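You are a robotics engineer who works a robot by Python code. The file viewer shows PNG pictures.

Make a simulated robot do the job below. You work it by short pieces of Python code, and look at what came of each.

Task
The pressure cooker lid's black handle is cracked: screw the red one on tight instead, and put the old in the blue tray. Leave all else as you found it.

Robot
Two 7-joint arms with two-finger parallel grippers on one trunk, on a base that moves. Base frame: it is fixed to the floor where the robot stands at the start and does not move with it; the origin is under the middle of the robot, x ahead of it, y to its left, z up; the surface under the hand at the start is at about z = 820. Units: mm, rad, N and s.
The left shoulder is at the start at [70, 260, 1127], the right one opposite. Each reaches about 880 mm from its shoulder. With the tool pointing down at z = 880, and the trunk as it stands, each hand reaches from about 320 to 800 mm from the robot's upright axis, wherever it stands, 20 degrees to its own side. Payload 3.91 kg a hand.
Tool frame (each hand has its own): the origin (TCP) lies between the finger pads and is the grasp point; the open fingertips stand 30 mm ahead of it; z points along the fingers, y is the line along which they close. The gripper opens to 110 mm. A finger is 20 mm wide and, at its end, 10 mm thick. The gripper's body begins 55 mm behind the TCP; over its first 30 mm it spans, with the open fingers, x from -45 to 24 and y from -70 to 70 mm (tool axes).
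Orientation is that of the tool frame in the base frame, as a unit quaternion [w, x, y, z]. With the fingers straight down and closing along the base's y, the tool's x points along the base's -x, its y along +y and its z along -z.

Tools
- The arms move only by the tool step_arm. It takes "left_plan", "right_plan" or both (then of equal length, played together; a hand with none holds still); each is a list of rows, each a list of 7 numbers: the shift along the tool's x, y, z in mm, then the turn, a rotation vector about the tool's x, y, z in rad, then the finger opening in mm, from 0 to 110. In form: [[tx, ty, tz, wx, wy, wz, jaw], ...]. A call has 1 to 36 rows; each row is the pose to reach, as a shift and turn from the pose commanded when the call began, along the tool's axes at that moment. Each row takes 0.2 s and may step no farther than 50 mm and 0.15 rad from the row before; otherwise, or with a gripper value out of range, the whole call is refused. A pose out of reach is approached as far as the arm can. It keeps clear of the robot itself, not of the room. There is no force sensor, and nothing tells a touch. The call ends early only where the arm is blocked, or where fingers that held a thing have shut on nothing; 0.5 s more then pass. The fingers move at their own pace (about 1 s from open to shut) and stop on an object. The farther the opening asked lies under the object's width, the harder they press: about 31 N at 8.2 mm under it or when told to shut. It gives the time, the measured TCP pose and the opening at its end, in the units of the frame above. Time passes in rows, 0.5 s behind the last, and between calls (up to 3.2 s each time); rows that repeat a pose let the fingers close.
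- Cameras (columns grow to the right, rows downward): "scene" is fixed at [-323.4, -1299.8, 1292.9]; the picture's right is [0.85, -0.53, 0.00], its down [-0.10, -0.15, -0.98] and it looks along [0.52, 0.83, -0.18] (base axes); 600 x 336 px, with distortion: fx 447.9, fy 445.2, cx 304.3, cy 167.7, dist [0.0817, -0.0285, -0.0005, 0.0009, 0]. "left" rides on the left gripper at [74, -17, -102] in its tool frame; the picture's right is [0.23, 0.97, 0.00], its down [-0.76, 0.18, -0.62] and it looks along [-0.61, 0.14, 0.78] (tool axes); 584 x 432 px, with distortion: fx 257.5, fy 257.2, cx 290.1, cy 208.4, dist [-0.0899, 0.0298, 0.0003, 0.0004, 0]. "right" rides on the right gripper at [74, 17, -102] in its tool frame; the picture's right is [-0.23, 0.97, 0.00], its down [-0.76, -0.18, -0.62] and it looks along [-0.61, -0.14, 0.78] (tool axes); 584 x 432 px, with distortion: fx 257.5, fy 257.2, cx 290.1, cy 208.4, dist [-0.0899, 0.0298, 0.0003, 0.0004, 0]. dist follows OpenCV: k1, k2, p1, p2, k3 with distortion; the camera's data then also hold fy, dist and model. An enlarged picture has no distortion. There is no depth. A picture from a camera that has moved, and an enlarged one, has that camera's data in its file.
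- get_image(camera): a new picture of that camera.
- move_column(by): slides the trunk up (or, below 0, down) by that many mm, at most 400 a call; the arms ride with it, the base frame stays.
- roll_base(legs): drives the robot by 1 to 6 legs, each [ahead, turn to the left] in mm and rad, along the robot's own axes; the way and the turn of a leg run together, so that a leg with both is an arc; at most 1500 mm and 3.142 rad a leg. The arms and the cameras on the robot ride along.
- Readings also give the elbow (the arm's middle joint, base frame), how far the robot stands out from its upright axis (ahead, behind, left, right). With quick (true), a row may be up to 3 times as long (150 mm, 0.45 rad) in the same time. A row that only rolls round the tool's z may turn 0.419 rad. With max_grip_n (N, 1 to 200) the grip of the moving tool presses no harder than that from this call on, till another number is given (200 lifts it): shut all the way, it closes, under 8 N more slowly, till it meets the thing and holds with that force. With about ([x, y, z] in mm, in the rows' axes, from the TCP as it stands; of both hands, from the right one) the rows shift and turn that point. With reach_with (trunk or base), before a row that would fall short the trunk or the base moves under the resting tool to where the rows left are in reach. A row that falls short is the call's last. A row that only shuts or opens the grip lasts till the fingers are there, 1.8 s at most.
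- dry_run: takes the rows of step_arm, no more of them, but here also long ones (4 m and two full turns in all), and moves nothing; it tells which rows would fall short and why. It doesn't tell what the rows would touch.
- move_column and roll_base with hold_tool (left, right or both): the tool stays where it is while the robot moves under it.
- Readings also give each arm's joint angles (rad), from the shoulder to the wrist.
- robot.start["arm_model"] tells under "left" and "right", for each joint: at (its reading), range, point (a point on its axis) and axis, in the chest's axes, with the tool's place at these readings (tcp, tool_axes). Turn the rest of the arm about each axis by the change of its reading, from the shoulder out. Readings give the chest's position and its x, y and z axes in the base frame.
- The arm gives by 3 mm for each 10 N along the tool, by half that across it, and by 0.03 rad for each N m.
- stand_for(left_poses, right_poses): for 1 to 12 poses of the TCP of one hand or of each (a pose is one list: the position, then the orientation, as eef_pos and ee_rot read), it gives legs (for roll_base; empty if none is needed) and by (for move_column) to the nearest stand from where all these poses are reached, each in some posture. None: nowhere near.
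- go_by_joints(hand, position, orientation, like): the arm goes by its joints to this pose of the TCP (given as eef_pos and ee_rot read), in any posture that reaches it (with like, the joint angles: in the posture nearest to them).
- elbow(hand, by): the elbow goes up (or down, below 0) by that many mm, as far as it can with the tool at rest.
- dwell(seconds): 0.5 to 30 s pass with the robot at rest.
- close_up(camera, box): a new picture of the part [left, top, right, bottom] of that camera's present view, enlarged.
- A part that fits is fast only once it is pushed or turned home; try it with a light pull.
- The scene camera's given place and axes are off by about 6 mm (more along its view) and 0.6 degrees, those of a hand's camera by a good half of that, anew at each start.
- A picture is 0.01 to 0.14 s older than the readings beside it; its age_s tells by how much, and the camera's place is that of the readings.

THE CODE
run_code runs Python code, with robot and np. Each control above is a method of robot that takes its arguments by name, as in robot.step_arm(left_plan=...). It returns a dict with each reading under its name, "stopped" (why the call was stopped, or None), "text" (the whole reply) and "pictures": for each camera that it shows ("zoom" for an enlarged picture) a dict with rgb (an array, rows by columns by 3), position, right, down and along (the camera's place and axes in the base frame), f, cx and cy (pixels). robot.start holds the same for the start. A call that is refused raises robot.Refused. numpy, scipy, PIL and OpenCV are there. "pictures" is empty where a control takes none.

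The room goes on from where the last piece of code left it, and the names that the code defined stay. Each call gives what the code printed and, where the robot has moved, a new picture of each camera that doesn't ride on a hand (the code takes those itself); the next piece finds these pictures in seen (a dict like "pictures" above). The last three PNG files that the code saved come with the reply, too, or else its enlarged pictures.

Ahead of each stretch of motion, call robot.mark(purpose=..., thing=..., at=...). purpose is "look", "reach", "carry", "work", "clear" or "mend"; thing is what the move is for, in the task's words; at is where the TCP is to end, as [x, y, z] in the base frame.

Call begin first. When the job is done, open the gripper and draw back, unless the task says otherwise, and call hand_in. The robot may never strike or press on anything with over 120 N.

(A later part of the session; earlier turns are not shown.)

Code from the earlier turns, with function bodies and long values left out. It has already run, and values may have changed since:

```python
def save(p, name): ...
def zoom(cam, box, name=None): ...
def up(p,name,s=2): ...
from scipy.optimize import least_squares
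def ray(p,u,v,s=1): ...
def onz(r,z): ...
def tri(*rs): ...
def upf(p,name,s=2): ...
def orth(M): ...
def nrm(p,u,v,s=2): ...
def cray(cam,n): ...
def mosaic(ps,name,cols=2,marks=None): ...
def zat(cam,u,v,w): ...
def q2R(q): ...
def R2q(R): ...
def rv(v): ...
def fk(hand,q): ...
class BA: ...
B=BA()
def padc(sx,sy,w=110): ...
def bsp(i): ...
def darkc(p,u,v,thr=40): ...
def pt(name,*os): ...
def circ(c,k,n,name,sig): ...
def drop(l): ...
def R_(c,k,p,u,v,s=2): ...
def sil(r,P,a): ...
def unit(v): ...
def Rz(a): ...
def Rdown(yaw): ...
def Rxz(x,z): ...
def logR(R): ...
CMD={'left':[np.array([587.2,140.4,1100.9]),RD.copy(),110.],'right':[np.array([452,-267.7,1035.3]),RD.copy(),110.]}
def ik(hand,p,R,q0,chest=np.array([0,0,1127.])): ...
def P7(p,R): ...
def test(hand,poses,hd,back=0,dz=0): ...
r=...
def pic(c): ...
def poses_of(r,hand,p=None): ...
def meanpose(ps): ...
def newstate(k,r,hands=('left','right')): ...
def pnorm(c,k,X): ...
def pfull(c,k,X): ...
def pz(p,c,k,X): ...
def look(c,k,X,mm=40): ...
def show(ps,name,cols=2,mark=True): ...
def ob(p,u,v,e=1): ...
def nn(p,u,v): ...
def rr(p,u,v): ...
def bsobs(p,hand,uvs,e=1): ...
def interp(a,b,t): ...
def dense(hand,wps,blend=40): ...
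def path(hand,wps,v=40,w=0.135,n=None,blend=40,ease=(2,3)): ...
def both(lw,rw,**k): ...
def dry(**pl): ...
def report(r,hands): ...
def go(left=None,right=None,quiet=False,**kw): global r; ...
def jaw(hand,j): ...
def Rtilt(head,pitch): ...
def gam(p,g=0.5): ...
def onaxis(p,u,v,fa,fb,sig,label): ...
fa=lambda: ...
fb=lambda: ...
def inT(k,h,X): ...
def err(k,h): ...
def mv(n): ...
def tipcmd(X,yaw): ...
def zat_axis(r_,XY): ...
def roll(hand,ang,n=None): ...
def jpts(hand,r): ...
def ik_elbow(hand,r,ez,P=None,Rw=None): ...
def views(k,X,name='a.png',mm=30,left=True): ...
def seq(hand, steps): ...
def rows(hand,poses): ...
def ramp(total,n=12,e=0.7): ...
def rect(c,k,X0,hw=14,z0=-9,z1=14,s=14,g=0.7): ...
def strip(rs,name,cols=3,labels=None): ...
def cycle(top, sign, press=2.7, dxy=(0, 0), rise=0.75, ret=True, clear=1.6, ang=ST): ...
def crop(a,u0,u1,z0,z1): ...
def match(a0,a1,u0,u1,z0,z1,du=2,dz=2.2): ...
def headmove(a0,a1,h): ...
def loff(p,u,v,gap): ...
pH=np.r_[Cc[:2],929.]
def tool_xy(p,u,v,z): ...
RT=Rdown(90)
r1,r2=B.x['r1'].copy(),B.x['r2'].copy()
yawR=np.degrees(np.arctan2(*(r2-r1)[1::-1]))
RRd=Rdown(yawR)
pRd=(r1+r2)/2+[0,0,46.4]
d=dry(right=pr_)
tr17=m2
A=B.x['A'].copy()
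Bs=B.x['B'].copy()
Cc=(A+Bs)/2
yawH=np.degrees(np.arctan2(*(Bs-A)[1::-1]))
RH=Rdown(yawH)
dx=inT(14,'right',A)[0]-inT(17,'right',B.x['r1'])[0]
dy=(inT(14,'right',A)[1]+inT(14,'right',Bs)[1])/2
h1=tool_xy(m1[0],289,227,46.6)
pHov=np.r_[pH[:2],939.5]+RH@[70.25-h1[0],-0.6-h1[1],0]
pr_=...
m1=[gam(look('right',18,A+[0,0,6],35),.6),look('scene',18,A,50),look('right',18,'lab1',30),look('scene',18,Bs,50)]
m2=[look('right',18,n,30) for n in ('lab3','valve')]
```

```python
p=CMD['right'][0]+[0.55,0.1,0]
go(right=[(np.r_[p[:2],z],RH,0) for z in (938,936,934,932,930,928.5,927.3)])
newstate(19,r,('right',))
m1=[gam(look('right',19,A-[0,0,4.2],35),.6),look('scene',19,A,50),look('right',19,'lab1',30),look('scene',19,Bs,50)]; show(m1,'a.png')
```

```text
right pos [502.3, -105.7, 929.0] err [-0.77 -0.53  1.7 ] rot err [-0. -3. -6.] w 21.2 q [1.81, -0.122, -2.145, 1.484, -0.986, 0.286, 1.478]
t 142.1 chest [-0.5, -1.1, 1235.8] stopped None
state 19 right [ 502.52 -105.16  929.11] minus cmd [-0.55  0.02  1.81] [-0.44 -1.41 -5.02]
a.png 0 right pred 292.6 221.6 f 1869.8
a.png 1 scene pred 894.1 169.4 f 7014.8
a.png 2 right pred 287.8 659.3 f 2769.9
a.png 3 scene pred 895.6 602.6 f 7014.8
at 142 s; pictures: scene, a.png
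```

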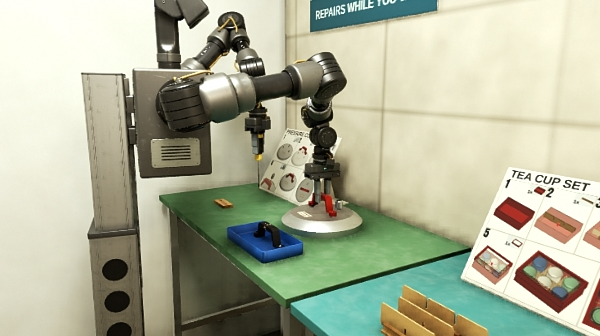

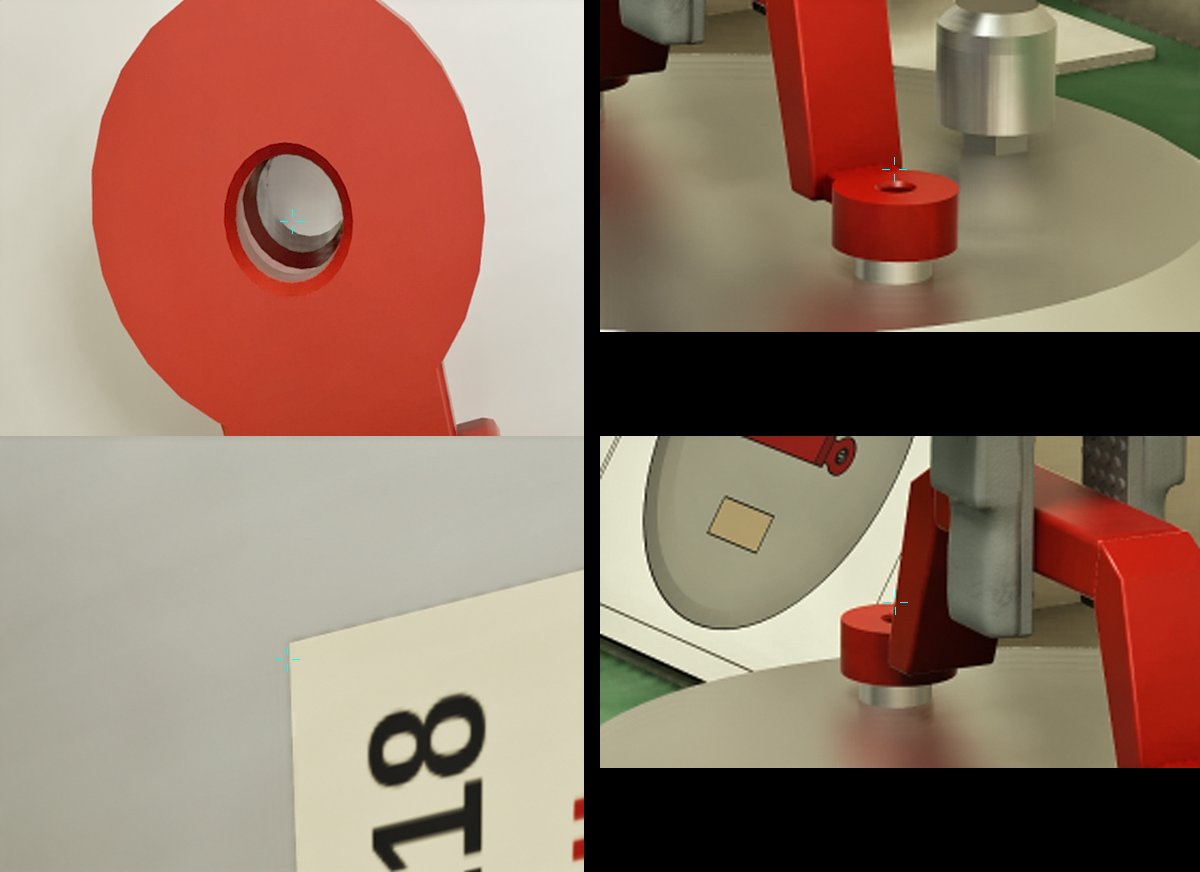

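```python
m2=[look('right',19,n,30) for n in ('lab2','lab3','lab4','valve')]; show(m2,'a.png')
strip([rect('scene',19,A-[0,0,14],hw=16,z0=-12,z1=16,s=16,g=.8),rect('scene',19,Bs-[0,0,14],hw=16,z0=-12,z1=16,s=16,g=.8)],'b.png',cols=2)
m3=[gam(look('right',19,A-[0,0,7],12),.55)]; show(m3,'c.png')
```

```text
a.png 0 right pred 291.3 216.3 f 3536.6
a.png 1 right pred 892.1 218.8 f 3436.1
a.png 2 right pred 290.2 660.0 f 2626.2
a.png 3 right pred 898.1 657.9 f 3080.0
c.png 0 right pred 294.1 225.3 f 3723.1
at 142 s; pictures: a.png, b.png, c.png
```

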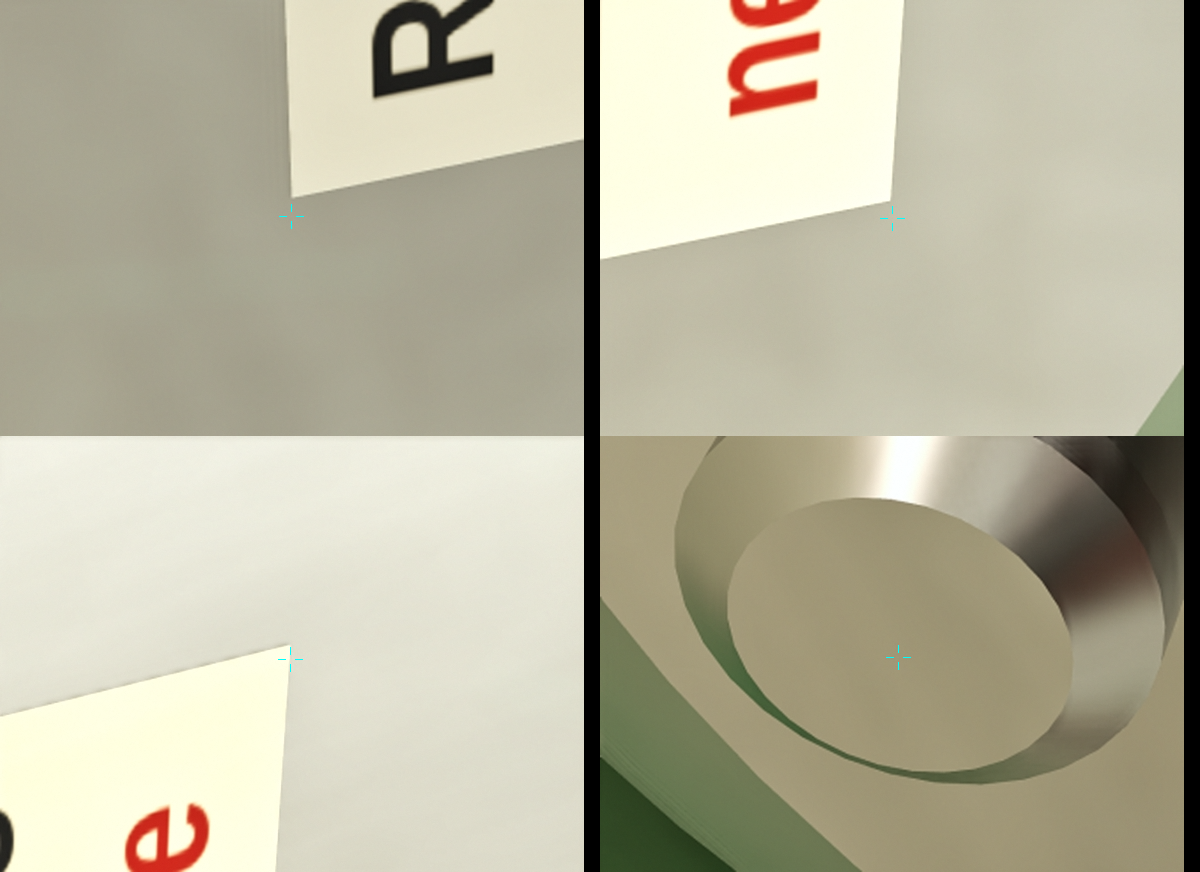

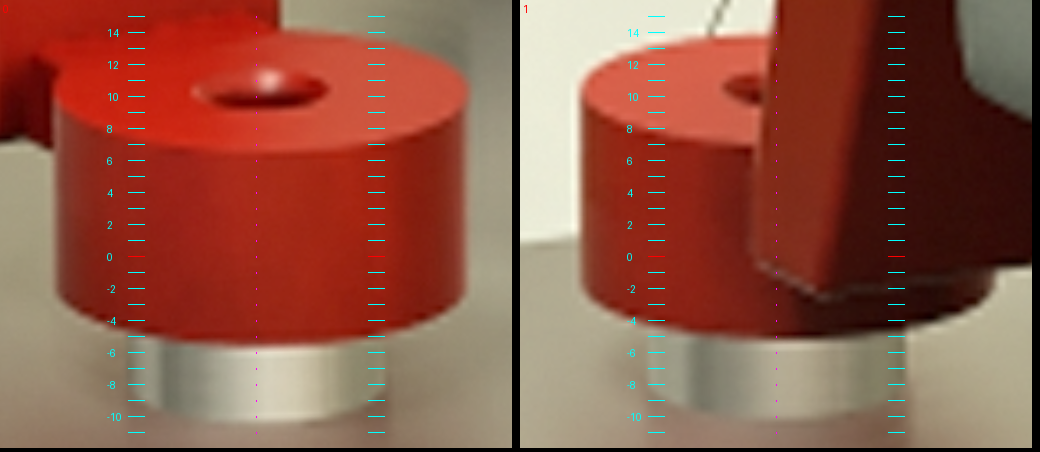

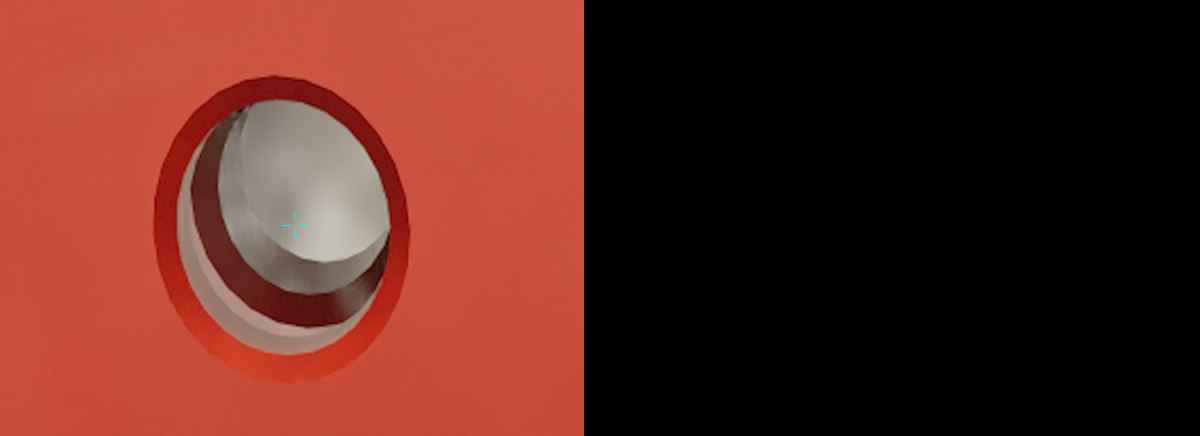

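```python
pt('lab1',ob(m1[2],289,644,1)); pt('lab2',ob(m2[0],292,198,1)); pt('lab3',ob(m2[1],891,201,1)); pt('lab4',ob(m2[2],290,645,1)); pt('valve',ob(m2[3],900,633,3))
B.solve(); B.pr('Cright','A','B','P19right')
A=B.x['A'].copy(); Bs=B.x['B'].copy()
h1=tool_xy(m3[0],281.5,229,46.6); print(h1,'A in tool',inT(19,'right',A),'B',inT(19,'right',Bs))
def fitc(P):
    P=np.array(P)[:,:2]; o=least_squares(lambda v:np.linalg.norm(P-v[:2],axis=1)-v[2],np.r_[P.mean(0),3]); return o.x
print('boss bottom',fitc([tool_xy(m3[0],u,v,64) for u,v in [(250,105),(241,150),(250,208),(280,247),(325,262),(362,250),(387,228)]]))
print('boss ring',fitc([tool_xy(m3[0],u,v,56) for u,v in [(235,120),(218,175),(230,240),(265,281),(312,294),(355,281),(385,245)]]))
print('boss ring2',fitc([tool_xy(m3[0],u,v,54) for u,v in [(203,145),(191,190),(205,255),(250,307),(310,327),(345,321)]]))
```

```text
chi2 112.4 dof 221
  res circlidright0 -2.857499691718421
Cright [ 5.64 -5.31  0.26  6.19  0.21  7.4 ] +- [0.21 0.06 0.43 0.87 0.54 0.3 ]
A [ 496.27 -175.08  886.91] +- [0.18 0.17 0.41]
B [507.18 -35.49 886.82] +- [0.2  0.24 0.42]
P19right [ 0.28  0.56  0.79 -0.03 -0.33  0.79] +- [0.2  0.23 0.26 1.12 1.11 0.83]
[70.29  0.23 46.6 ] A in tool [70.77  0.8  43.01] B [-69.24   1.38  43.05]
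boss bottom [70.81  0.91  3.05]
boss ring [70.62  0.7   3.14]
boss ring2 [70.46  0.56  3.75]
at 142 s; pictures: none, as the robot has not moved
```

```python
p,R,j=CMD['right']; p2=p+R@[0.48,0.85,0]; R2=Rz(0.004)@R
go(right=[(np.r_[(p[:2]+p2[:2])/2,929.3],R2,0),(np.r_[p2[:2],929.0],R2,0)])
newstate(20,r,('right',))
m2=[gam(look('right',19,A-[0,0,7],12),.55)]+[look('right',20,n,30) for n in ('lab1','lab3','valve')]; show(m2,'a.png')
strip([rect('scene',19,A-[0,0,14],hw=16,z0=-12,z1=16,s=16,g=.8),rect('scene',19,Bs-[0,0,14],hw=16,z0=-12,z1=16,s=16,g=.8)],'b.png',cols=2)
```

```text
right pos [501.1, -106.4, 929.3] err [-1.09 -0.82  0.3 ] rot err [-0. -6.  2.] w 21.2 q [1.813, -0.119, -2.143, 1.497, -0.984, 0.276, 1.477]
t 142.9 chest [0.0, -1.0, 1235.7] stopped None
state 20 right [ 501.7  -105.65  929.9 ] minus cmd [-0.48 -0.07  0.9 ] [-0.1  -5.48  1.53]
a.png 0 right pred 292.7 213.8 f 3723.1
a.png 1 right pred 888.4 217.7 f 2776.0
a.png 2 right pred 285.0 659.1 f 3436.1
a.png 3 right pred 891.5 655.7 f 3080.0
at 143 s; pictures: scene, a.png, b.png
```

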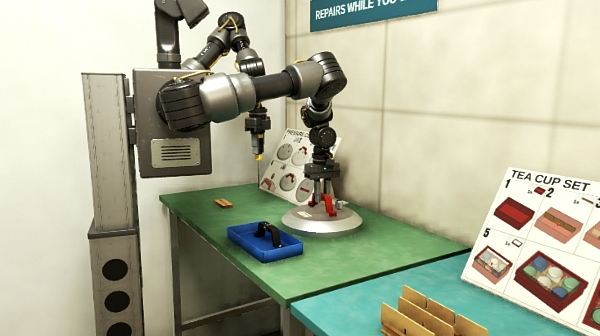

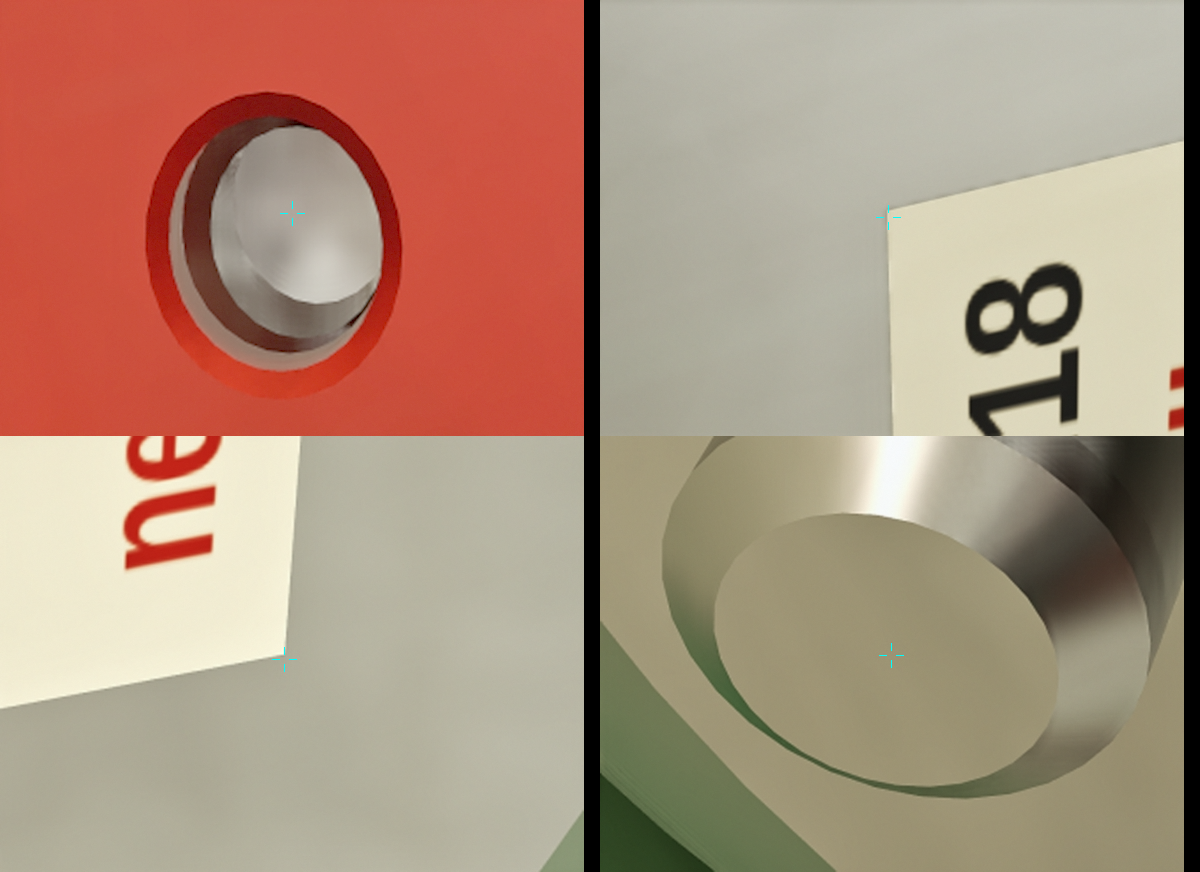

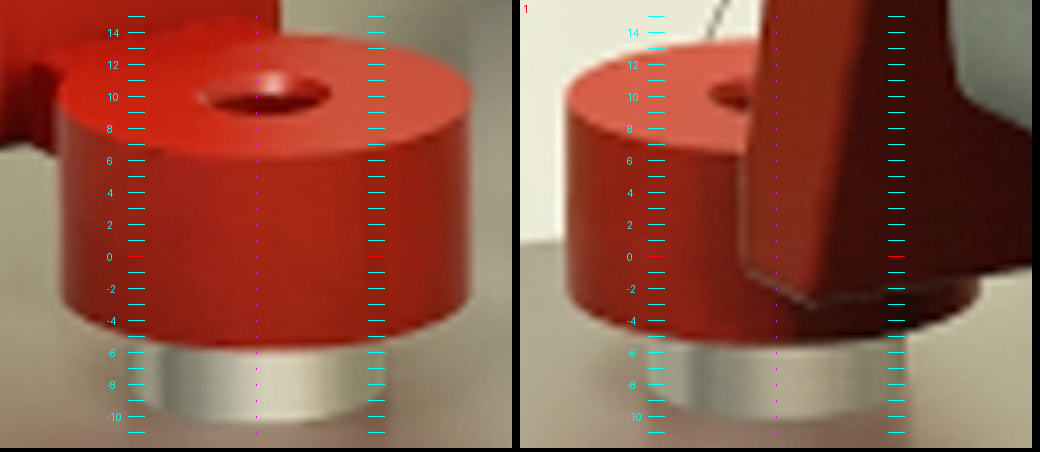

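```python
pt('lab1',ob(m2[1],888,210,1)); pt('lab3',ob(m2[2],286,654,1)); pt('valve',ob(m2[3],886,648,3))
B.solve(only=['P20right'],show=9)
h1=tool_xy(m2[0],273.5,245.5,46.8); HA=B.W(20,'right',h1); HB=B.W(20,'right',h1-[140,0,0]); print('holes',HA,HB,HA-A,HB-Bs)
s1=tri(rr(tr17[0],301,160),(B.W(16,'right',[70.9,0.6,42]),np.array([0,0,1.]))); print(s1)
s2=tri(rr(tr17[2],281,644),rr(tr17[1],897,162)); print(s2)
s1=s1[0]; s2=s2[0]
robot.mark(purpose='clear',thing='red handle',at=[502.,-106.,980.])
go(right=jaw('right',42))
p=CMD['right'][0]; pS=np.r_[s1[:2],s1[2]-4.2+30+2.5]
pr_=path('right',[(p+[0,0,58],CMD['right'][1],42),([335,-252,918],RT,22),([268,-250,893],RT,22),(pS,RT,22)],v=30,blend=20,ease=(2,5))
for a in pr_: print(a[0],round(a[2]))
d=dry(right=pr_); print(d)
if d.startswith('every'):
    robot.mark(purpose='reach',thing='first screw',at=[float(a) for a in pS.round(0)])
    go(right=pr_)
    newstate(21,r,('right',))
    m1=[gam(look('right',21,s1,45),.6),gam(look('scene',21,s1,50),.7),look('scene',21,A,50),look('scene',21,Bs,50)]; show(m1,'a.png')
```

```text
chi2 79.0 dof 291
holes [ 496.71 -175.26  882.98] [506.8  -35.62 882.98] [ 0.44 -0.18 -3.93] [-0.37 -0.13 -3.84]
(array([ 263.19, -248.97,  840.59]), [0.03, 0.03])
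(array([ 263.26, -107.99,  840.  ]), [0.04, 0.04])
right pos [500.6, -106.7, 928.0] err [-1.59 -1.12 -1.  ] rot err [-2. -4.  2.] w 42.5 q [1.81, -0.119, -2.145, 1.496, -0.983, 0.276, 1.475]
t 143.6 chest [0.9, -0.6, 1235.1] stopped None
[ 502.19 -105.58  936.45] 42
[ 502.19 -105.58  958.79] 42
[ 493.83 -112.9   982.41] 41
[ 472.26 -131.79  974.65] 38
[ 450.86 -150.53  965.82] 36
[ 429.46 -169.28  956.98] 33
[ 408.06 -188.02  948.15] 31
[ 386.66 -206.76  939.32] 28
[ 365.25 -225.5   930.49] 26
[ 343.56 -243.84  921.56] 23
[ 317.1  -251.45  911.32] 22
[ 291.99 -250.72  901.95] 22
[ 273.37 -250.07  892.81] 22
[ 265.52 -249.47  880.57] 22
[ 263.77 -249.09  871.81] 22
[ 263.19 -248.97  868.89] 22
every row is in reach
right pos [263.5, -250.3, 868.2] err [ 0.31 -1.33 -0.69] rot err [ 1. -4. -1.] w 22.4 q [1.651, 0.302, -2.244, 2.429, -1.051, -0.422, 1.765]
t 147.1 chest [0.1, -0.3, 1236.9] stopped None
state 21 right [ 263.38 -250.02  868.45] minus cmd [ 0.19 -1.05 -0.44] [ 1.28 -3.67 -2.61]
a.png 0 right pred 290.6 221.8 f 1965.2
a.png 1 scene pred 901.1 160.0 f 7014.8
a.png 2 scene pred 294.1 605.4 f 7014.8
a.png 3 scene pred 895.7 602.5 f 7014.8
at 147 s; pictures: scene, a.png
```

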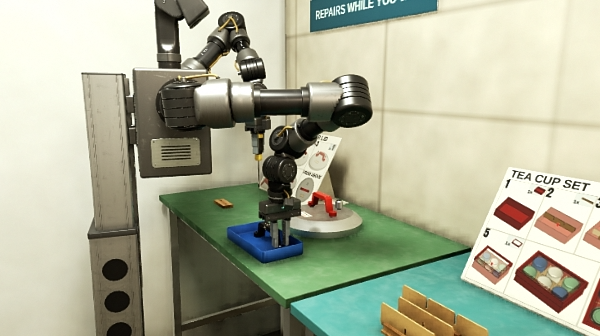

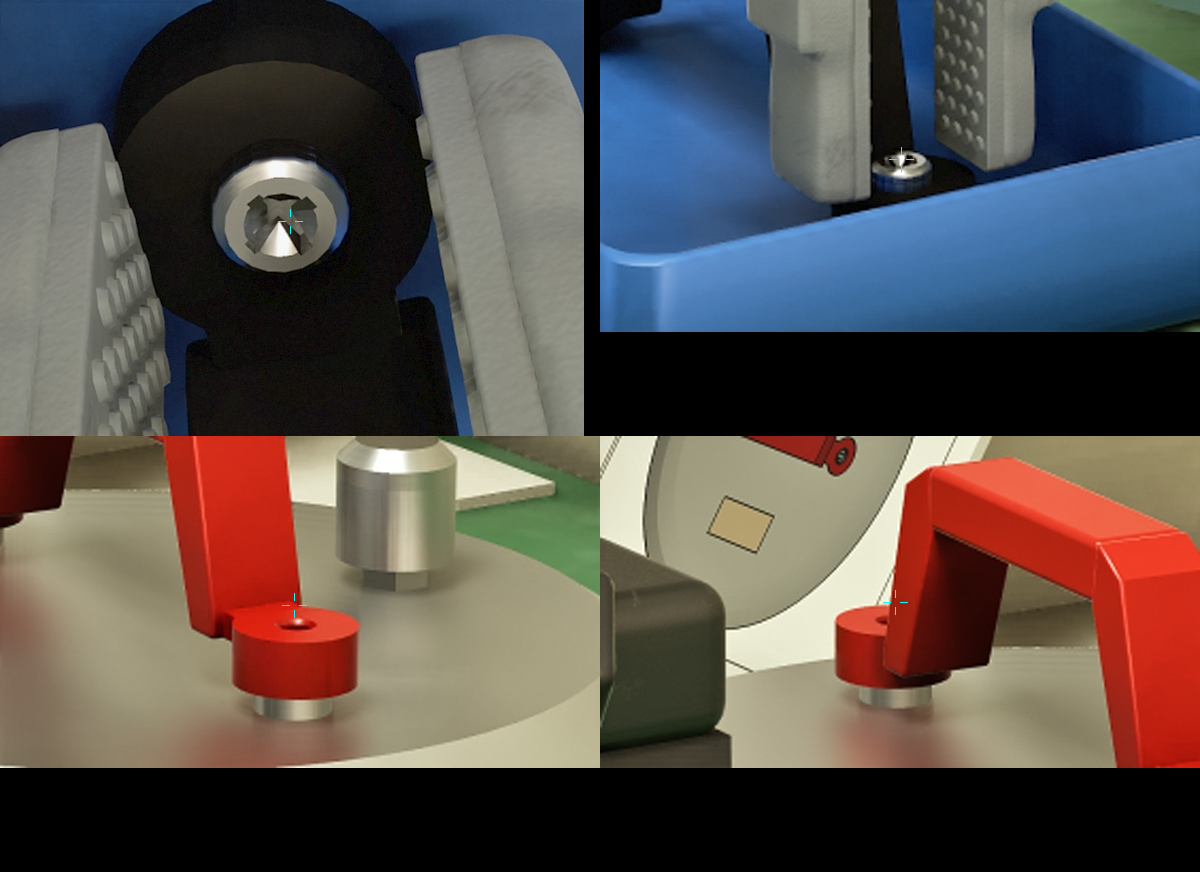

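```python
def padobs(p,hand,w,lst,e=1.5):
    for (u,v),sx,sy in lst: B.see(f'pad{hand}{sx}{sy}:{p["c"]}{p["k"]}',p['c'],p['k'],nn(p,u,v),lambda sx=sx,sy=sy:B.W(p['k'],hand,padc(sx,sy,w)),e/p['f'])
pt('s1',ob(m1[0],280.5,223,1),ob(m1[1],901.5,160,1))
padobs(m1[1],'right',22.4,[((987,170),1,-1),((935,147),-1,-1),((869,198),1,1)])
B.solve(only=['P21right','s1']); B.pr('P21right','s1')
print(inT(21,'right',B.x['s1']), B.pose(21,'right')[0])
print([pz(m1[1],'scene',21,B.W(21,'right',padc(a,b,22.4))) for a,b in ((1,-1),(-1,-1),(1,1))])
for z in (31,32,33): print(z,fitc([tool_xy(m1[0],u,v,z) for u,v in [(272,60),(190,83),(135,135),(350,78),(410,130),(432,215),(398,285),(200,328),(150,285)]]))
```

```text
chi2 104.3 dof 298
  res circlidright0 -2.857499691718421
  res padright1-1:scene21 [0.35 2.71]
  res padright-1-1:scene21 [ 0.03 -3.96]
P21right [-0.41  0.37  0.24 -0.35  0.21  0.02] +- [0.3  0.5  0.25 1.2  1.19 1.19]
s1 [ 263.6  -248.35  840.31] +- [0.31 0.55 0.33]
[-1.27 -0.53 28.38] [ 262.97 -249.64  868.69]
[array([387.53, 174.06]), array([335.04, 141.06]), array([269.  , 200.06])]
31 [-1.33 -1.05 12.62]
32 [-1.94 -1.14 12.72]
33 [-2.55 -1.24 12.81]
at 147 s; pictures: none, as the robot has not moved
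```

```python
drop('padright-1-1:scene21')
p,R,j=CMD['right']; p2=p+R@[-1.1,-0.5,2.6]
go(right=[((p+p2*2)/3,R,22),(p2,R,22),(p2,R,0)],max_grip_n=10)
newstate(22,r,('right',))
m1=[gam(look('right',22,'s1',30),.6),gam(look('scene',22,'s1',50),.7)]; show(m1,'a.png')
```

```text
right pos [263.3, -249.0, 865.4] err [-0.39 -1.13 -0.89] rot err [ 0. -3. -1.] w 10.3 q [1.644, 0.297, -2.244, 2.423, -1.051, -0.424, 1.763]
t 148.9 chest [0.1, -0.3, 1236.9] stopped None
state 22 right [ 263.67 -248.15  865.7 ] minus cmd [-0.02 -0.28 -0.59] [ 0.78 -1.84 -1.92]
a.png 0 right pred 294.9 217.4 f 2876.0
a.png 1 scene pred 901.5 160.0 f 7014.8
at 149 s; pictures: scene, a.png
```

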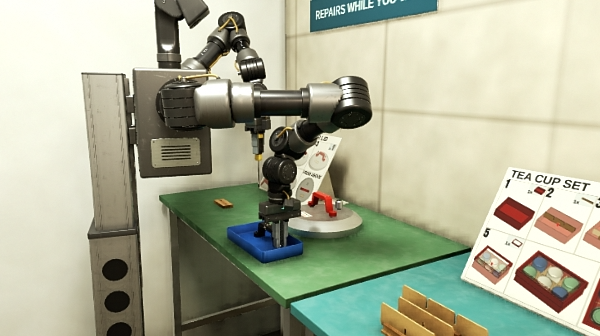

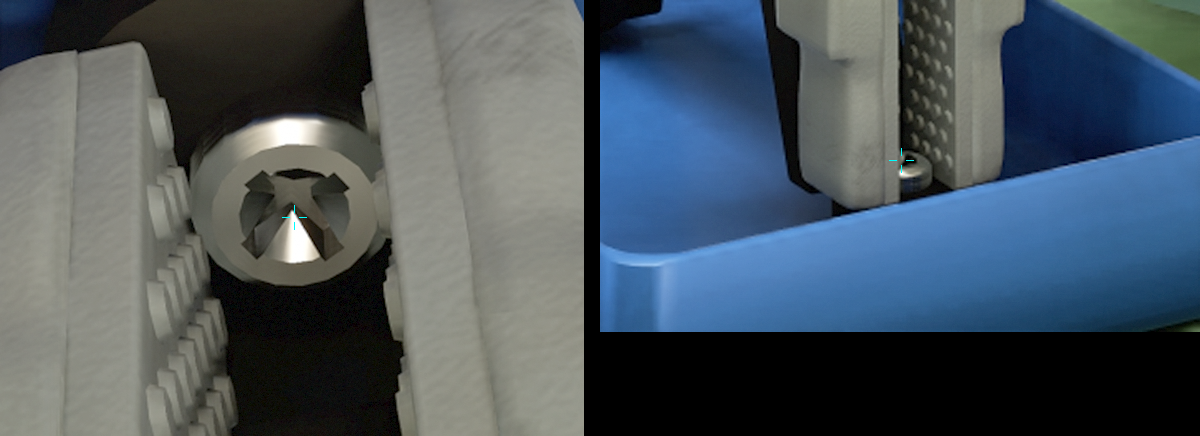

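```python
robot.mark(purpose='carry',thing='first screw',at=[507.,-36.,918.])
g0=m1[0]
go(right=seq('right',[(2,0),(6,0),(11,0),(17,0),(22,0),(25,0)]))
newstate(23,r,('right',))
X=B.W(23,'right',[0,0,30])
m1=[gam(look('right',22,'s1',30),.6),gam(look('scene',23,X,50),.7)]; show(m1,'a.png')
strip([rect('scene',23,X,hw=16,z0=-16,z1=10,s=18,g=.8)],'b.png',cols=1)
```

```text
right pos [263.0, -248.5, 891.5] err [-0.69 -0.63  0.21] rot err [ 0. -3. -1.] w 10.2 q [1.71, 0.298, -2.218, 2.475, -1.061, -0.372, 1.81]
t 150.5 chest [0.1, -0.4, 1236.9] stopped None
state 23 right [ 263.15 -248.58  891.31] minus cmd [-0.53 -0.71  0.02] [ 0.87 -1.8  -1.91]
a.png 0 right pred 294.9 217.4 f 2876.0
a.png 1 scene pred 899.4 167.0 f 7014.8
at 151 s; pictures: scene, a.png, b.png
```

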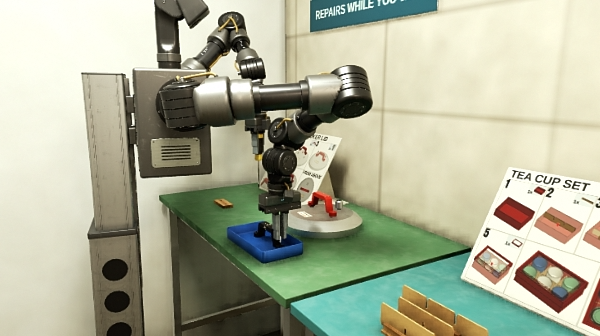

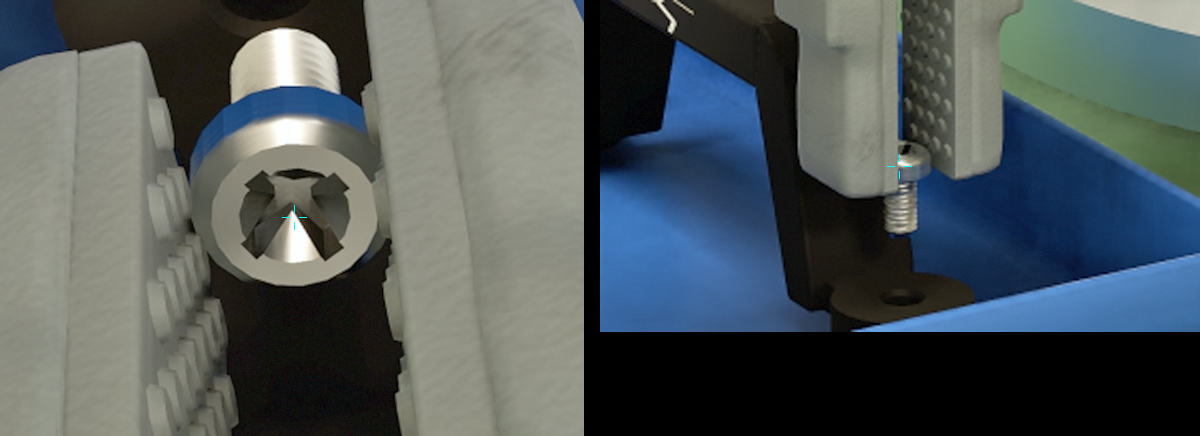

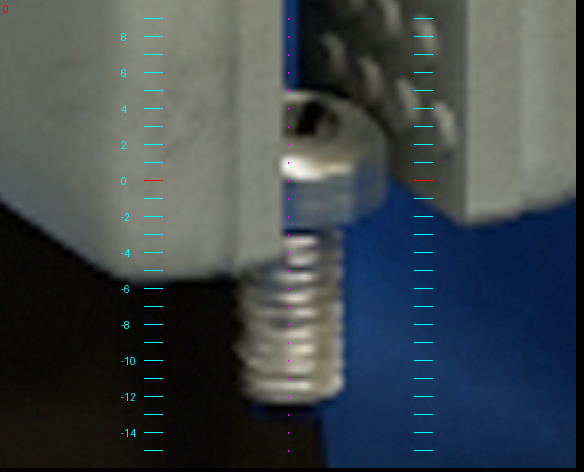

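```python
st=tool_xy(m1[0],294.5,215,25.6); sb=tool_xy(m1[0],285,77,40.7); print(st,sb)
pHov=np.r_[HA[:2],882.9+41.7+2.8]-RH@np.r_[sb[:2],0]+[0.5,0,0]
pr_=path('right',[([282,-248,913],RT,0),(pHov+[-4,-3,24],RH,0),(pHov,RH,0)],v=24,blend=15,ease=(3,5))
d=dry(right=pr_); print(d,len(pr_))
if d.startswith('every'):
    robot.mark(purpose='carry',thing='first screw',at=[497.,-175.,918.])
    go(right=pr_)
    newstate(24,r,('right',))
    m1=[gam(look('right',24,HA+[0,0,8],32),.7),gam(look('scene',24,HA+[0,0,8],50),.8),look('right',24,'lab4',30),look('right',24,'valve',30)]; show(m1,'a.png')
    strip([rect('scene',24,HA,hw=16,z0=-6,z1=20,s=18,g=.8)],'b.png',cols=1)
```

```text
[ 0.24  0.1  25.6 ] [-0.14  0.07 40.7 ]
every row is in reach 16
right pos [496.6, -174.3, 927.5] err [-0.67  1.1   0.1 ] rot err [-1. -1.  0.] w 10.2 q [1.785, 0.063, -2.112, 1.593, -1.04, 0.201, 1.379]
t 154.1 chest [0.2, -0.3, 1237.3] stopped None
state 24 right [ 496.98 -174.94  927.81] minus cmd [-0.29  0.46  0.41] [-1.93 -1.04 -0.29]
a.png 0 right pred 289.9 217.3 f 2876.0
a.png 1 scene pred 896.6 166.1 f 7014.8
a.png 2 right pred 288.3 650.6 f 3443.1
a.png 3 right pred 889.7 653.4 f 3723.1
at 154 s; pictures: scene, a.png, b.png
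```

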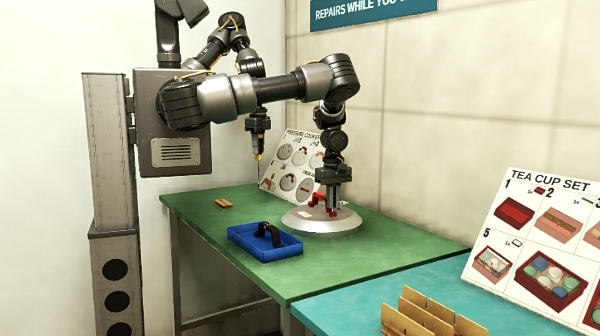

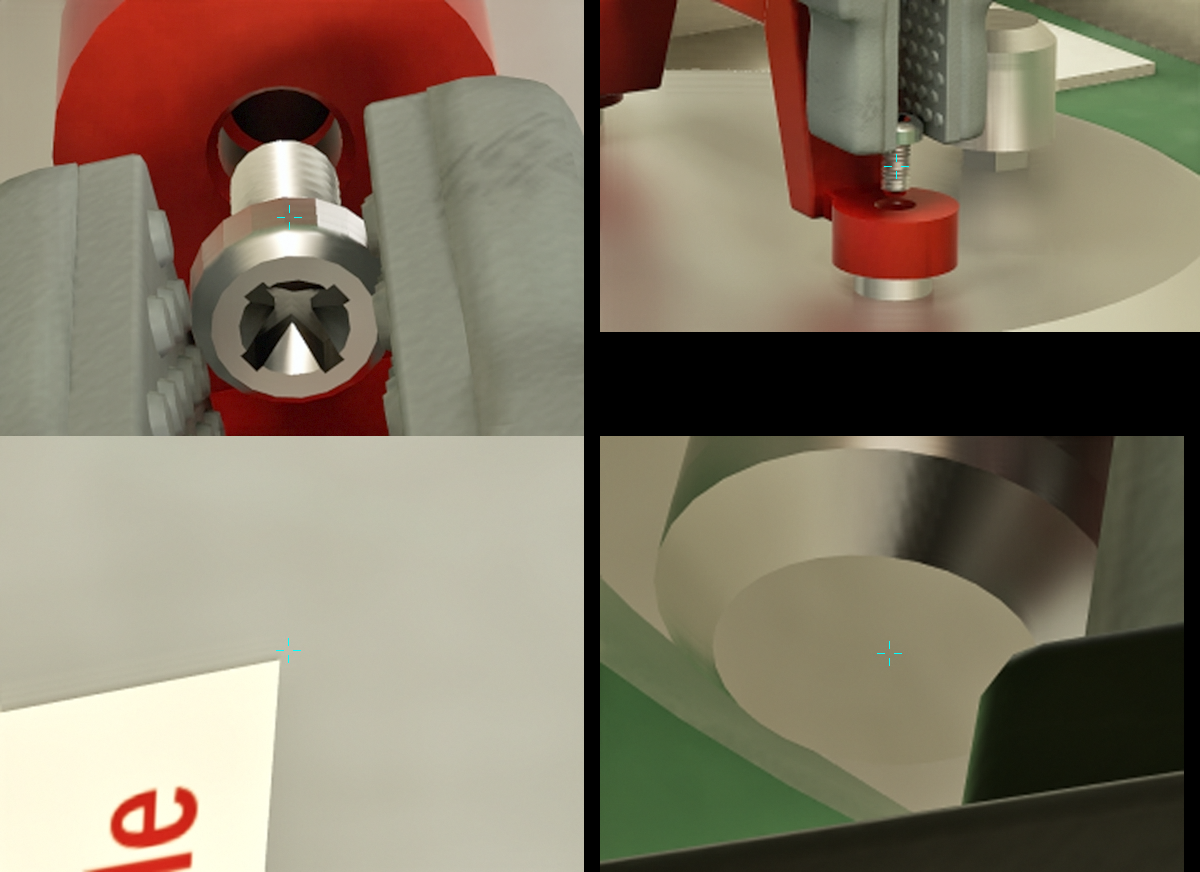

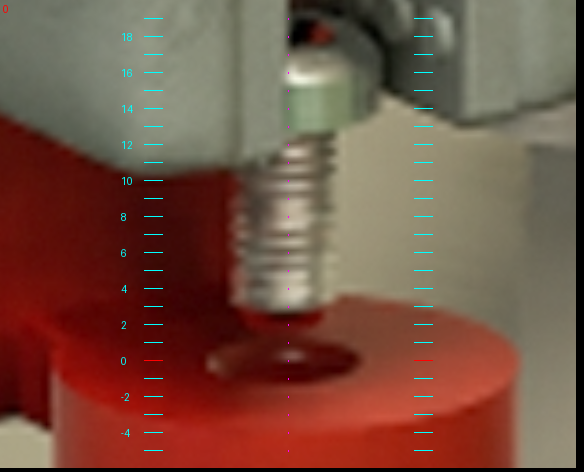

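```python
c=fitc([tool_xy(m1[0],u,v,44.8) for u,v in [(206,148),(222,104),(275,80),(330,97),(355,145),(218,186),(345,182)]]); print(c)
dd=np.clip(c[:2]-sb[:2]+[-0.1,0.15],-1,1); print(dd)
p,R,j=CMD['right']; p2=p+R@np.r_[dd,0]
go(right=[(np.r_[p2[:2],z],R,0) for z in (926,924,922,920,918.3,917.3)])
newstate(25,r,('right',))
m1=[gam(look('right',24,HA+[0,0,8],32),.7),gam(look('scene',25,HA+[0,0,8],50),.8)]; show(m1,'a.png',mark=False)
strip([rect('scene',25,A,hw=16,z0=-10,z1=16,s=18,g=.8)],'b.png',cols=1)
```

```text
[0.25 0.02 4.31]
[0.29 0.1 ]
right pos [496.2, -176.0, 917.3] err [-0.94 -0.32  0.  ] rot err [-2. -4.  0.] w 10.2 q [1.777, 0.052, -2.14, 1.587, -1.011, 0.194, 1.382]
t 155.4 chest [0.5, 0.6, 1236.9] stopped None
state 25 right [ 496.53 -175.13  917.38] minus cmd [-0.61  0.55  0.08] [-2.03 -2.76  0.35]
at 155 s; pictures: scene, a.png, b.png
```

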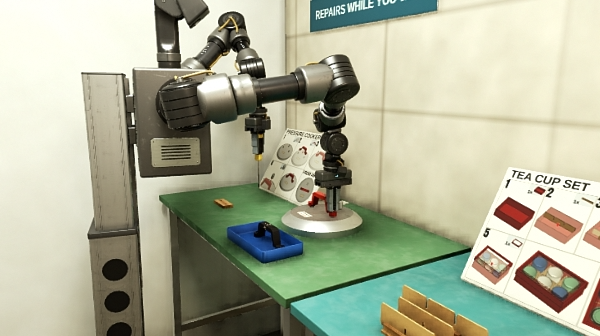

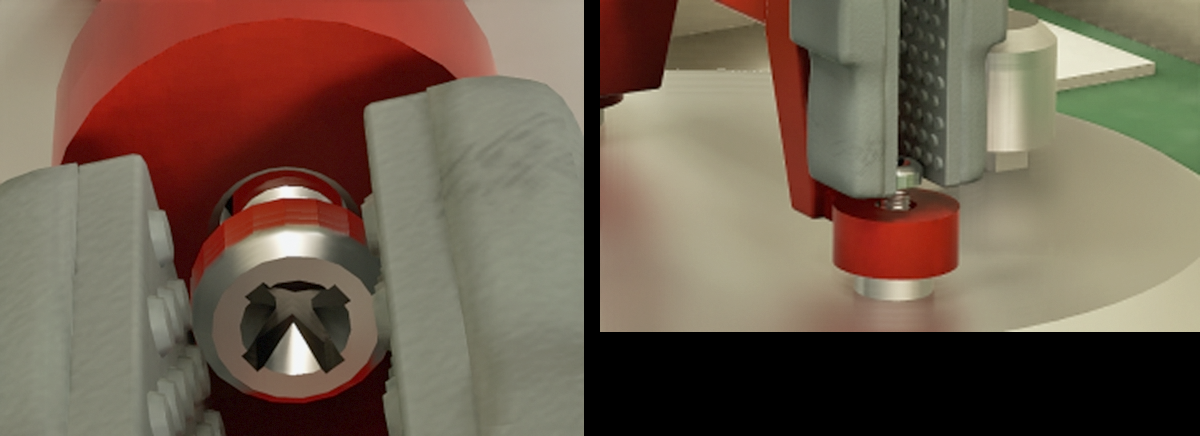

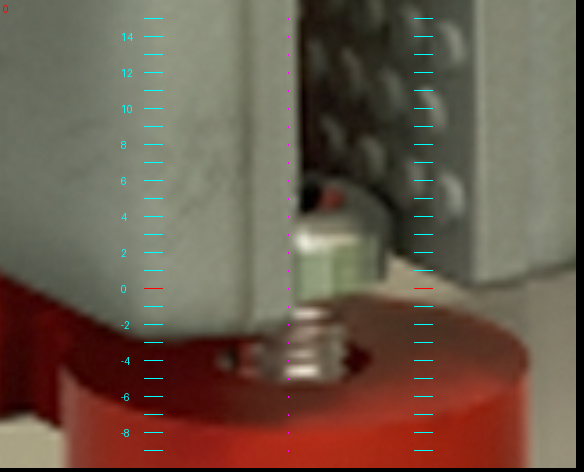

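```python
robot.mark(purpose='clear',thing='first screw',at=[497.,-176.,939.])
go(right=jaw('right',22))
p,R,j=CMD['right']; pS=np.array([263.6,-107.6,866.4])
pr_=path('right',[(p+[0,-1,24],R,22),([440,-172,942],R,22),([335,-104,918],RT,22),([268,-106,893],RT,22),(pS+[0,0,2],RT,22)],v=30,blend=22,ease=(3,4))+[(pS,RT,22)]
for a in pr_: print(a[0],round(a[2]))
d=dry(right=pr_); print(d)
if d.startswith('every'):
    robot.mark(purpose='reach',thing='second screw',at=[float(a) for a in pS.round(0)])
    go(right=pr_)
    newstate(26,r)
    m1=[gam(look('right',26,s2,45),.6),gam(look('left',26,s2,40),.6),gam(look('scene',26,s2,50),.7),look('scene',26,A,50)]; show(m1,'a.png')
```

```text
right pos [496.1, -174.4, 916.8] err [-1.04  1.28 -0.5 ] rot err [-2. -4.  0.] w 22.3 q [1.775, 0.052, -2.14, 1.585, -1.011, 0.192, 1.381]
t 156.2 chest [0.9, 0.6, 1236.8] stopped None
[ 497.14 -175.87  921.97] 22
[ 495.1  -176.27  935.52] 22
[ 473.32 -174.73  941.59] 22
[ 445.61 -170.93  941.28] 22
[ 420.51 -159.38  937.54] 22
[ 397.41 -144.41  932.26] 22
[ 374.3  -129.45  926.98] 22
[ 351.18 -114.52  921.69] 22
[ 325.96 -105.28  914.41] 22
[ 299.66 -105.05  904.81] 22
[ 277.16 -105.8   895.2 ] 22
[ 266.13 -106.71  882.15] 22
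[ 264.22 -107.38  871.84] 22
[ 263.6 -107.6  868.4] 22
[ 263.6 -107.6  866.4] 22
every row is in reach
right pos [263.7, -108.0, 866.8] err [ 0.1 -0.4  0.4] rot err [ 1.  1. -3.] w 22.3 q [1.625, -0.145, -2.121, 2.272, -1.093, -0.304, 2.105]
t 159.5 chest [0.8, 0.7, 1236.8] stopped None
state 26 left [ 400.55  160.59 1065.85] minus cmd [0.55 0.59 0.85] [6.76 4.8  2.19]
state 26 right [ 263.87 -107.88  865.97] minus cmd [ 0.27 -0.28 -0.43] [-0.25  1.18 -3.98]
a.png 0 right pred 291.8 218.0 f 1914.1
a.png 1 left pred 893.3 217.7 f 3723.1
a.png 2 scene pred 297.2 598.0 f 7014.8
a.png 3 scene pred 894.1 605.4 f 7014.8
at 160 s; pictures: scene, a.png
```

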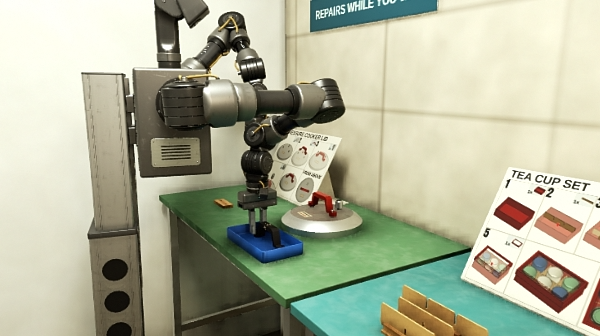

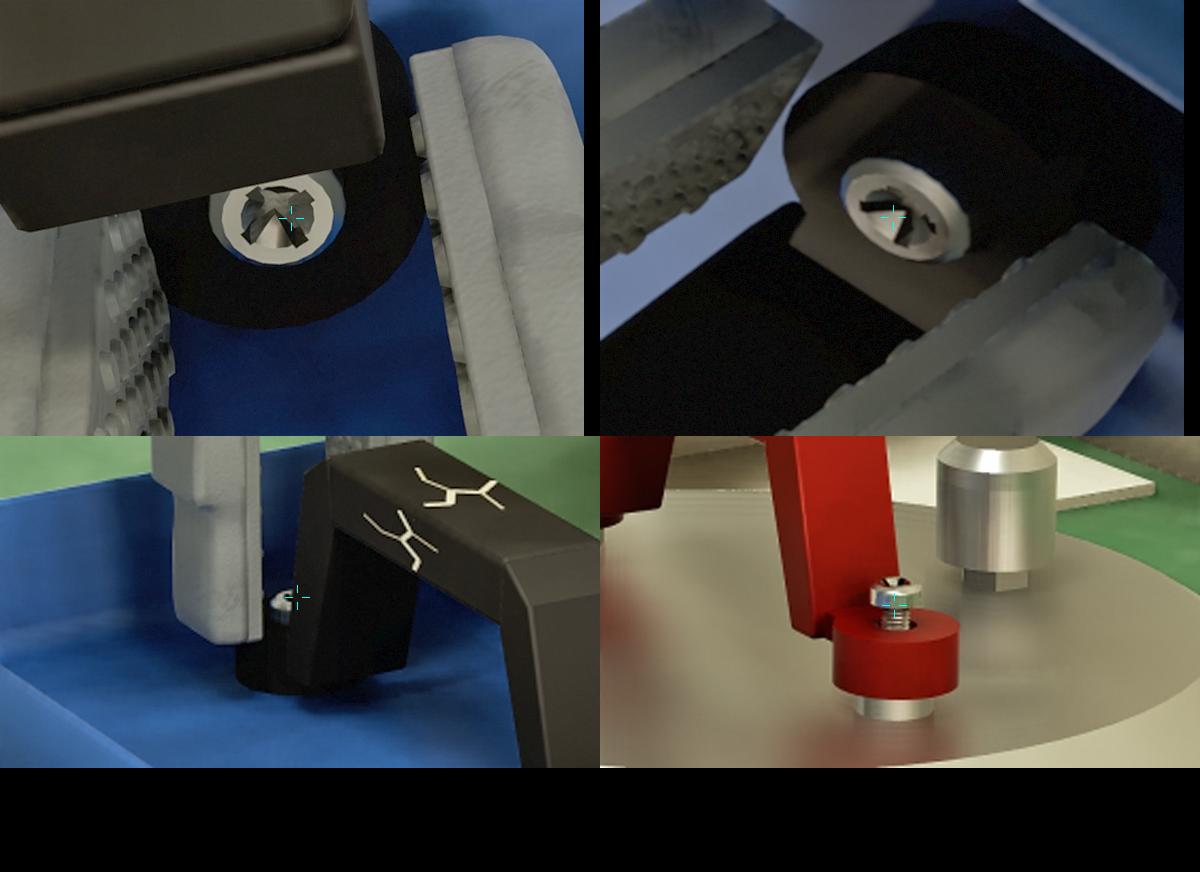

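```python
pt('s2',ob(m1[0],277,216,1),ob(m1[2],297,598,1.5),ob(m1[1],897,218,4))
padobs(m1[2],'right',22.3,[((261,639),1,1)])
padobs(m1[1],'right',22.3,[((823,42),-1,1),((1088,221),-1,-1)],4)
B.solve(only=['P26right','P26left','s2'],show=3); o=inT(26,'right',B.x['s2']); print(o,B.x['s2'])
if o[2]<26.6 and abs(o[0])<2 and abs(o[1])<1:
    p,R,j=CMD['right']
    go(right=[(p+R@[0,o[1]*0.6,0],R,22),(p+R@[0,o[1]*0.6,0],R,0)])
    m0=[gam(look('right',22,'s1',30),.6),gam(look('left',26,s2,40),.6)]
    if 9<r['right_width']<11.5:
        robot.mark(purpose='carry',thing='second screw',at=[507.,-36.,918.])
        go(right=seq('right',[(2,0),(6,0),(11,0),(17,0),(22,0),(25,0)]))
        newstate(27,r)
        X=B.W(27,'right',[0,0,32])
        m1=[gam(look('right',22,'s1',30),.6),gam(look('left',27,X,40),.6)]
    show(m0+m1,'a.png',mark=False)
```

```text
chi2 90.8 dof 308
[ 0.28 -0.54 26.41] [ 263.55 -107.75  839.85]
right pos [263.2, -108.4, 866.4] err [-0.72 -0.8   0.  ] rot err [ 1.  1. -3.] w 10.1 q [1.625, -0.145, -2.121, 2.269, -1.093, -0.302, 2.103]
t 161.0 chest [0.8, 0.6, 1236.8] stopped None
right pos [263.7, -108.8, 890.7] err [-0.22 -1.2  -0.7 ] rot err [ 1.  1. -3.] w 10.0 q [1.695, -0.145, -2.082, 2.314, -1.084, -0.25, 2.143]
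t 162.5 chest [0.7, 0.9, 1236.7] stopped None
state 27 left [ 400.52  160.71 1065.78] minus cmd [0.52 0.71 0.78] [6.74 4.8  2.19]
state 27 right [ 264.14 -107.59  890.27] minus cmd [ 0.22  0.01 -1.13] [-0.2   2.06 -4.42]
at 163 s; pictures: scene, a.png
```

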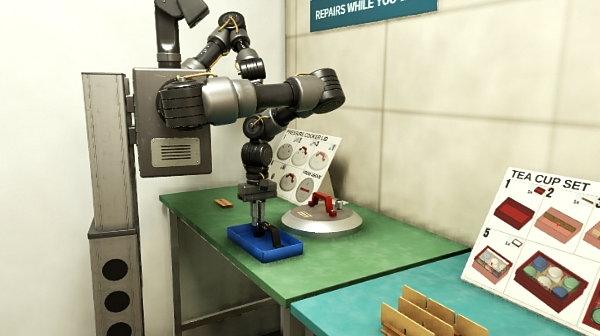

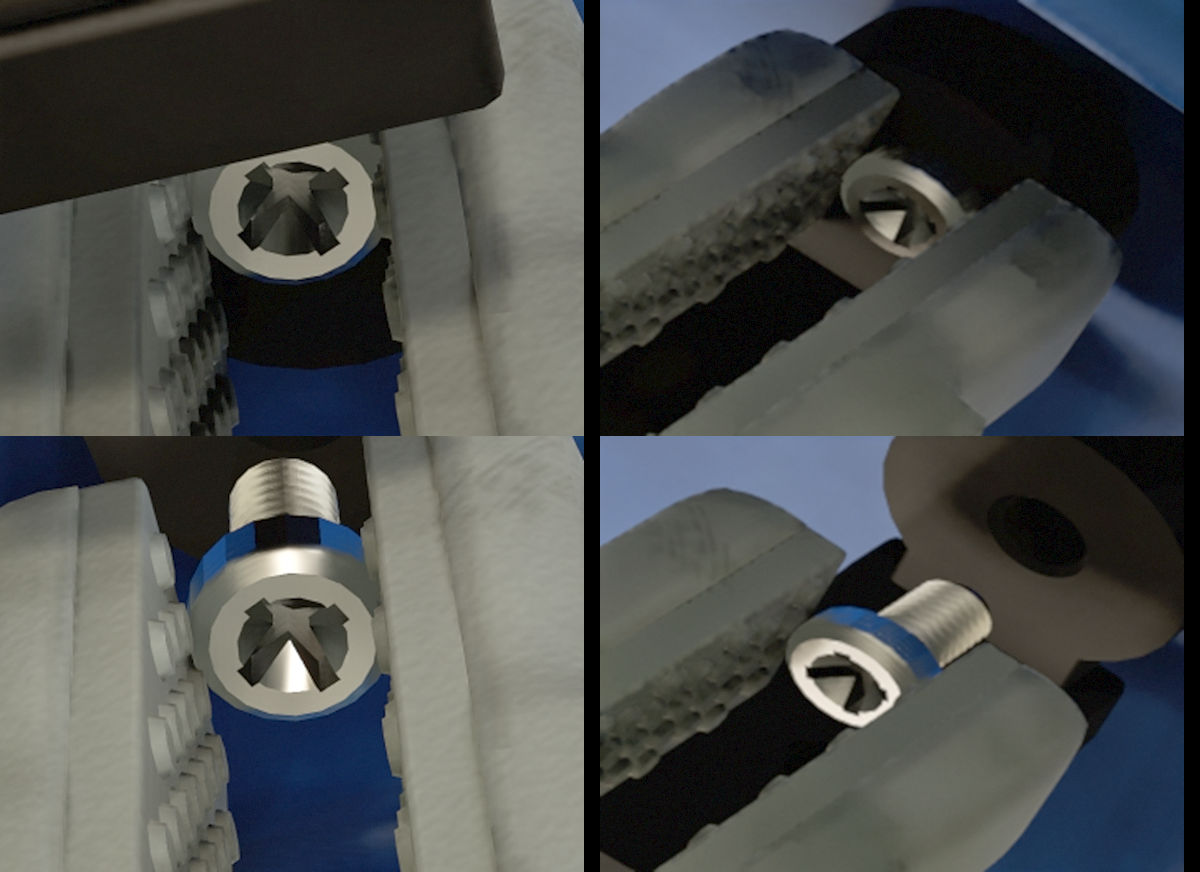

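```python
st=tool_xy(m1[0],293,645,26.0); sb=tool_xy(m1[0],283,507,41.1); print(st,sb)
pHov=np.r_[HB[:2],882.9+42.1+2.8]-RH@np.r_[sb[:2],0]+[0.5,-0.4,0]
pr_=path('right',[([282,-103,914],RT,0),([445,-34,949],RH,0),(pHov+[-2,1,24],RH,0),(pHov,RH,0)],v=24,blend=15,ease=(3,5))
d=dry(right=pr_); print(d,len(pr_))
if d.startswith('every'):
    go(right=pr_)
    newstate(28,r,('right',))
    m1=[gam(look('right',28,HB+[0,0,8],32),.7),gam(look('scene',28,HB+[0,0,8],50),.8),look('right',28,'lab2',30),look('right',28,'valve',30)]; show(m1,'a.png')
    strip([rect('scene',28,HB,hw=16,z0=-16,z1=20,s=16,g=.8)],'b.png',cols=1)
    m2=[look('right',28,'lab4',30),look('right',28,HB+[-2,-30,42],50)]; show(m2,'c.png')
```

```text
[ 0.37  0.07 26.  ] [ 0.04  0.01 41.1 ]
every row is in reach 16
right pos [507.1, -36.4, 928.0] err [-0.22 -0.42  0.2 ] rot err [-2. -4.  3.] w 10.0 q [1.772, -0.284, -2.1, 1.312, -1.044, 0.325, 1.484]
t 166.1 chest [0.6, -0.2, 1235.7] stopped None
state 28 right [507.26 -36.02 928.08] minus cmd [-0.05 -0.04  0.28] [-1.9  -3.69  1.7 ]
a.png 0 right pred 286.8 218.3 f 2851.0
a.png 1 scene pred 894.7 165.3 f 7014.8
a.png 2 right pred 288.2 660.7 f 2593.9
a.png 3 right pred 898.1 659.4 f 2116.8
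c.png 0 right pred 301.5 -602.8 f 1837.2
c.png 1 right pred 894.1 220.3 f 1308.1
at 166 s; pictures: scene, a.png, b.png, c.png
```

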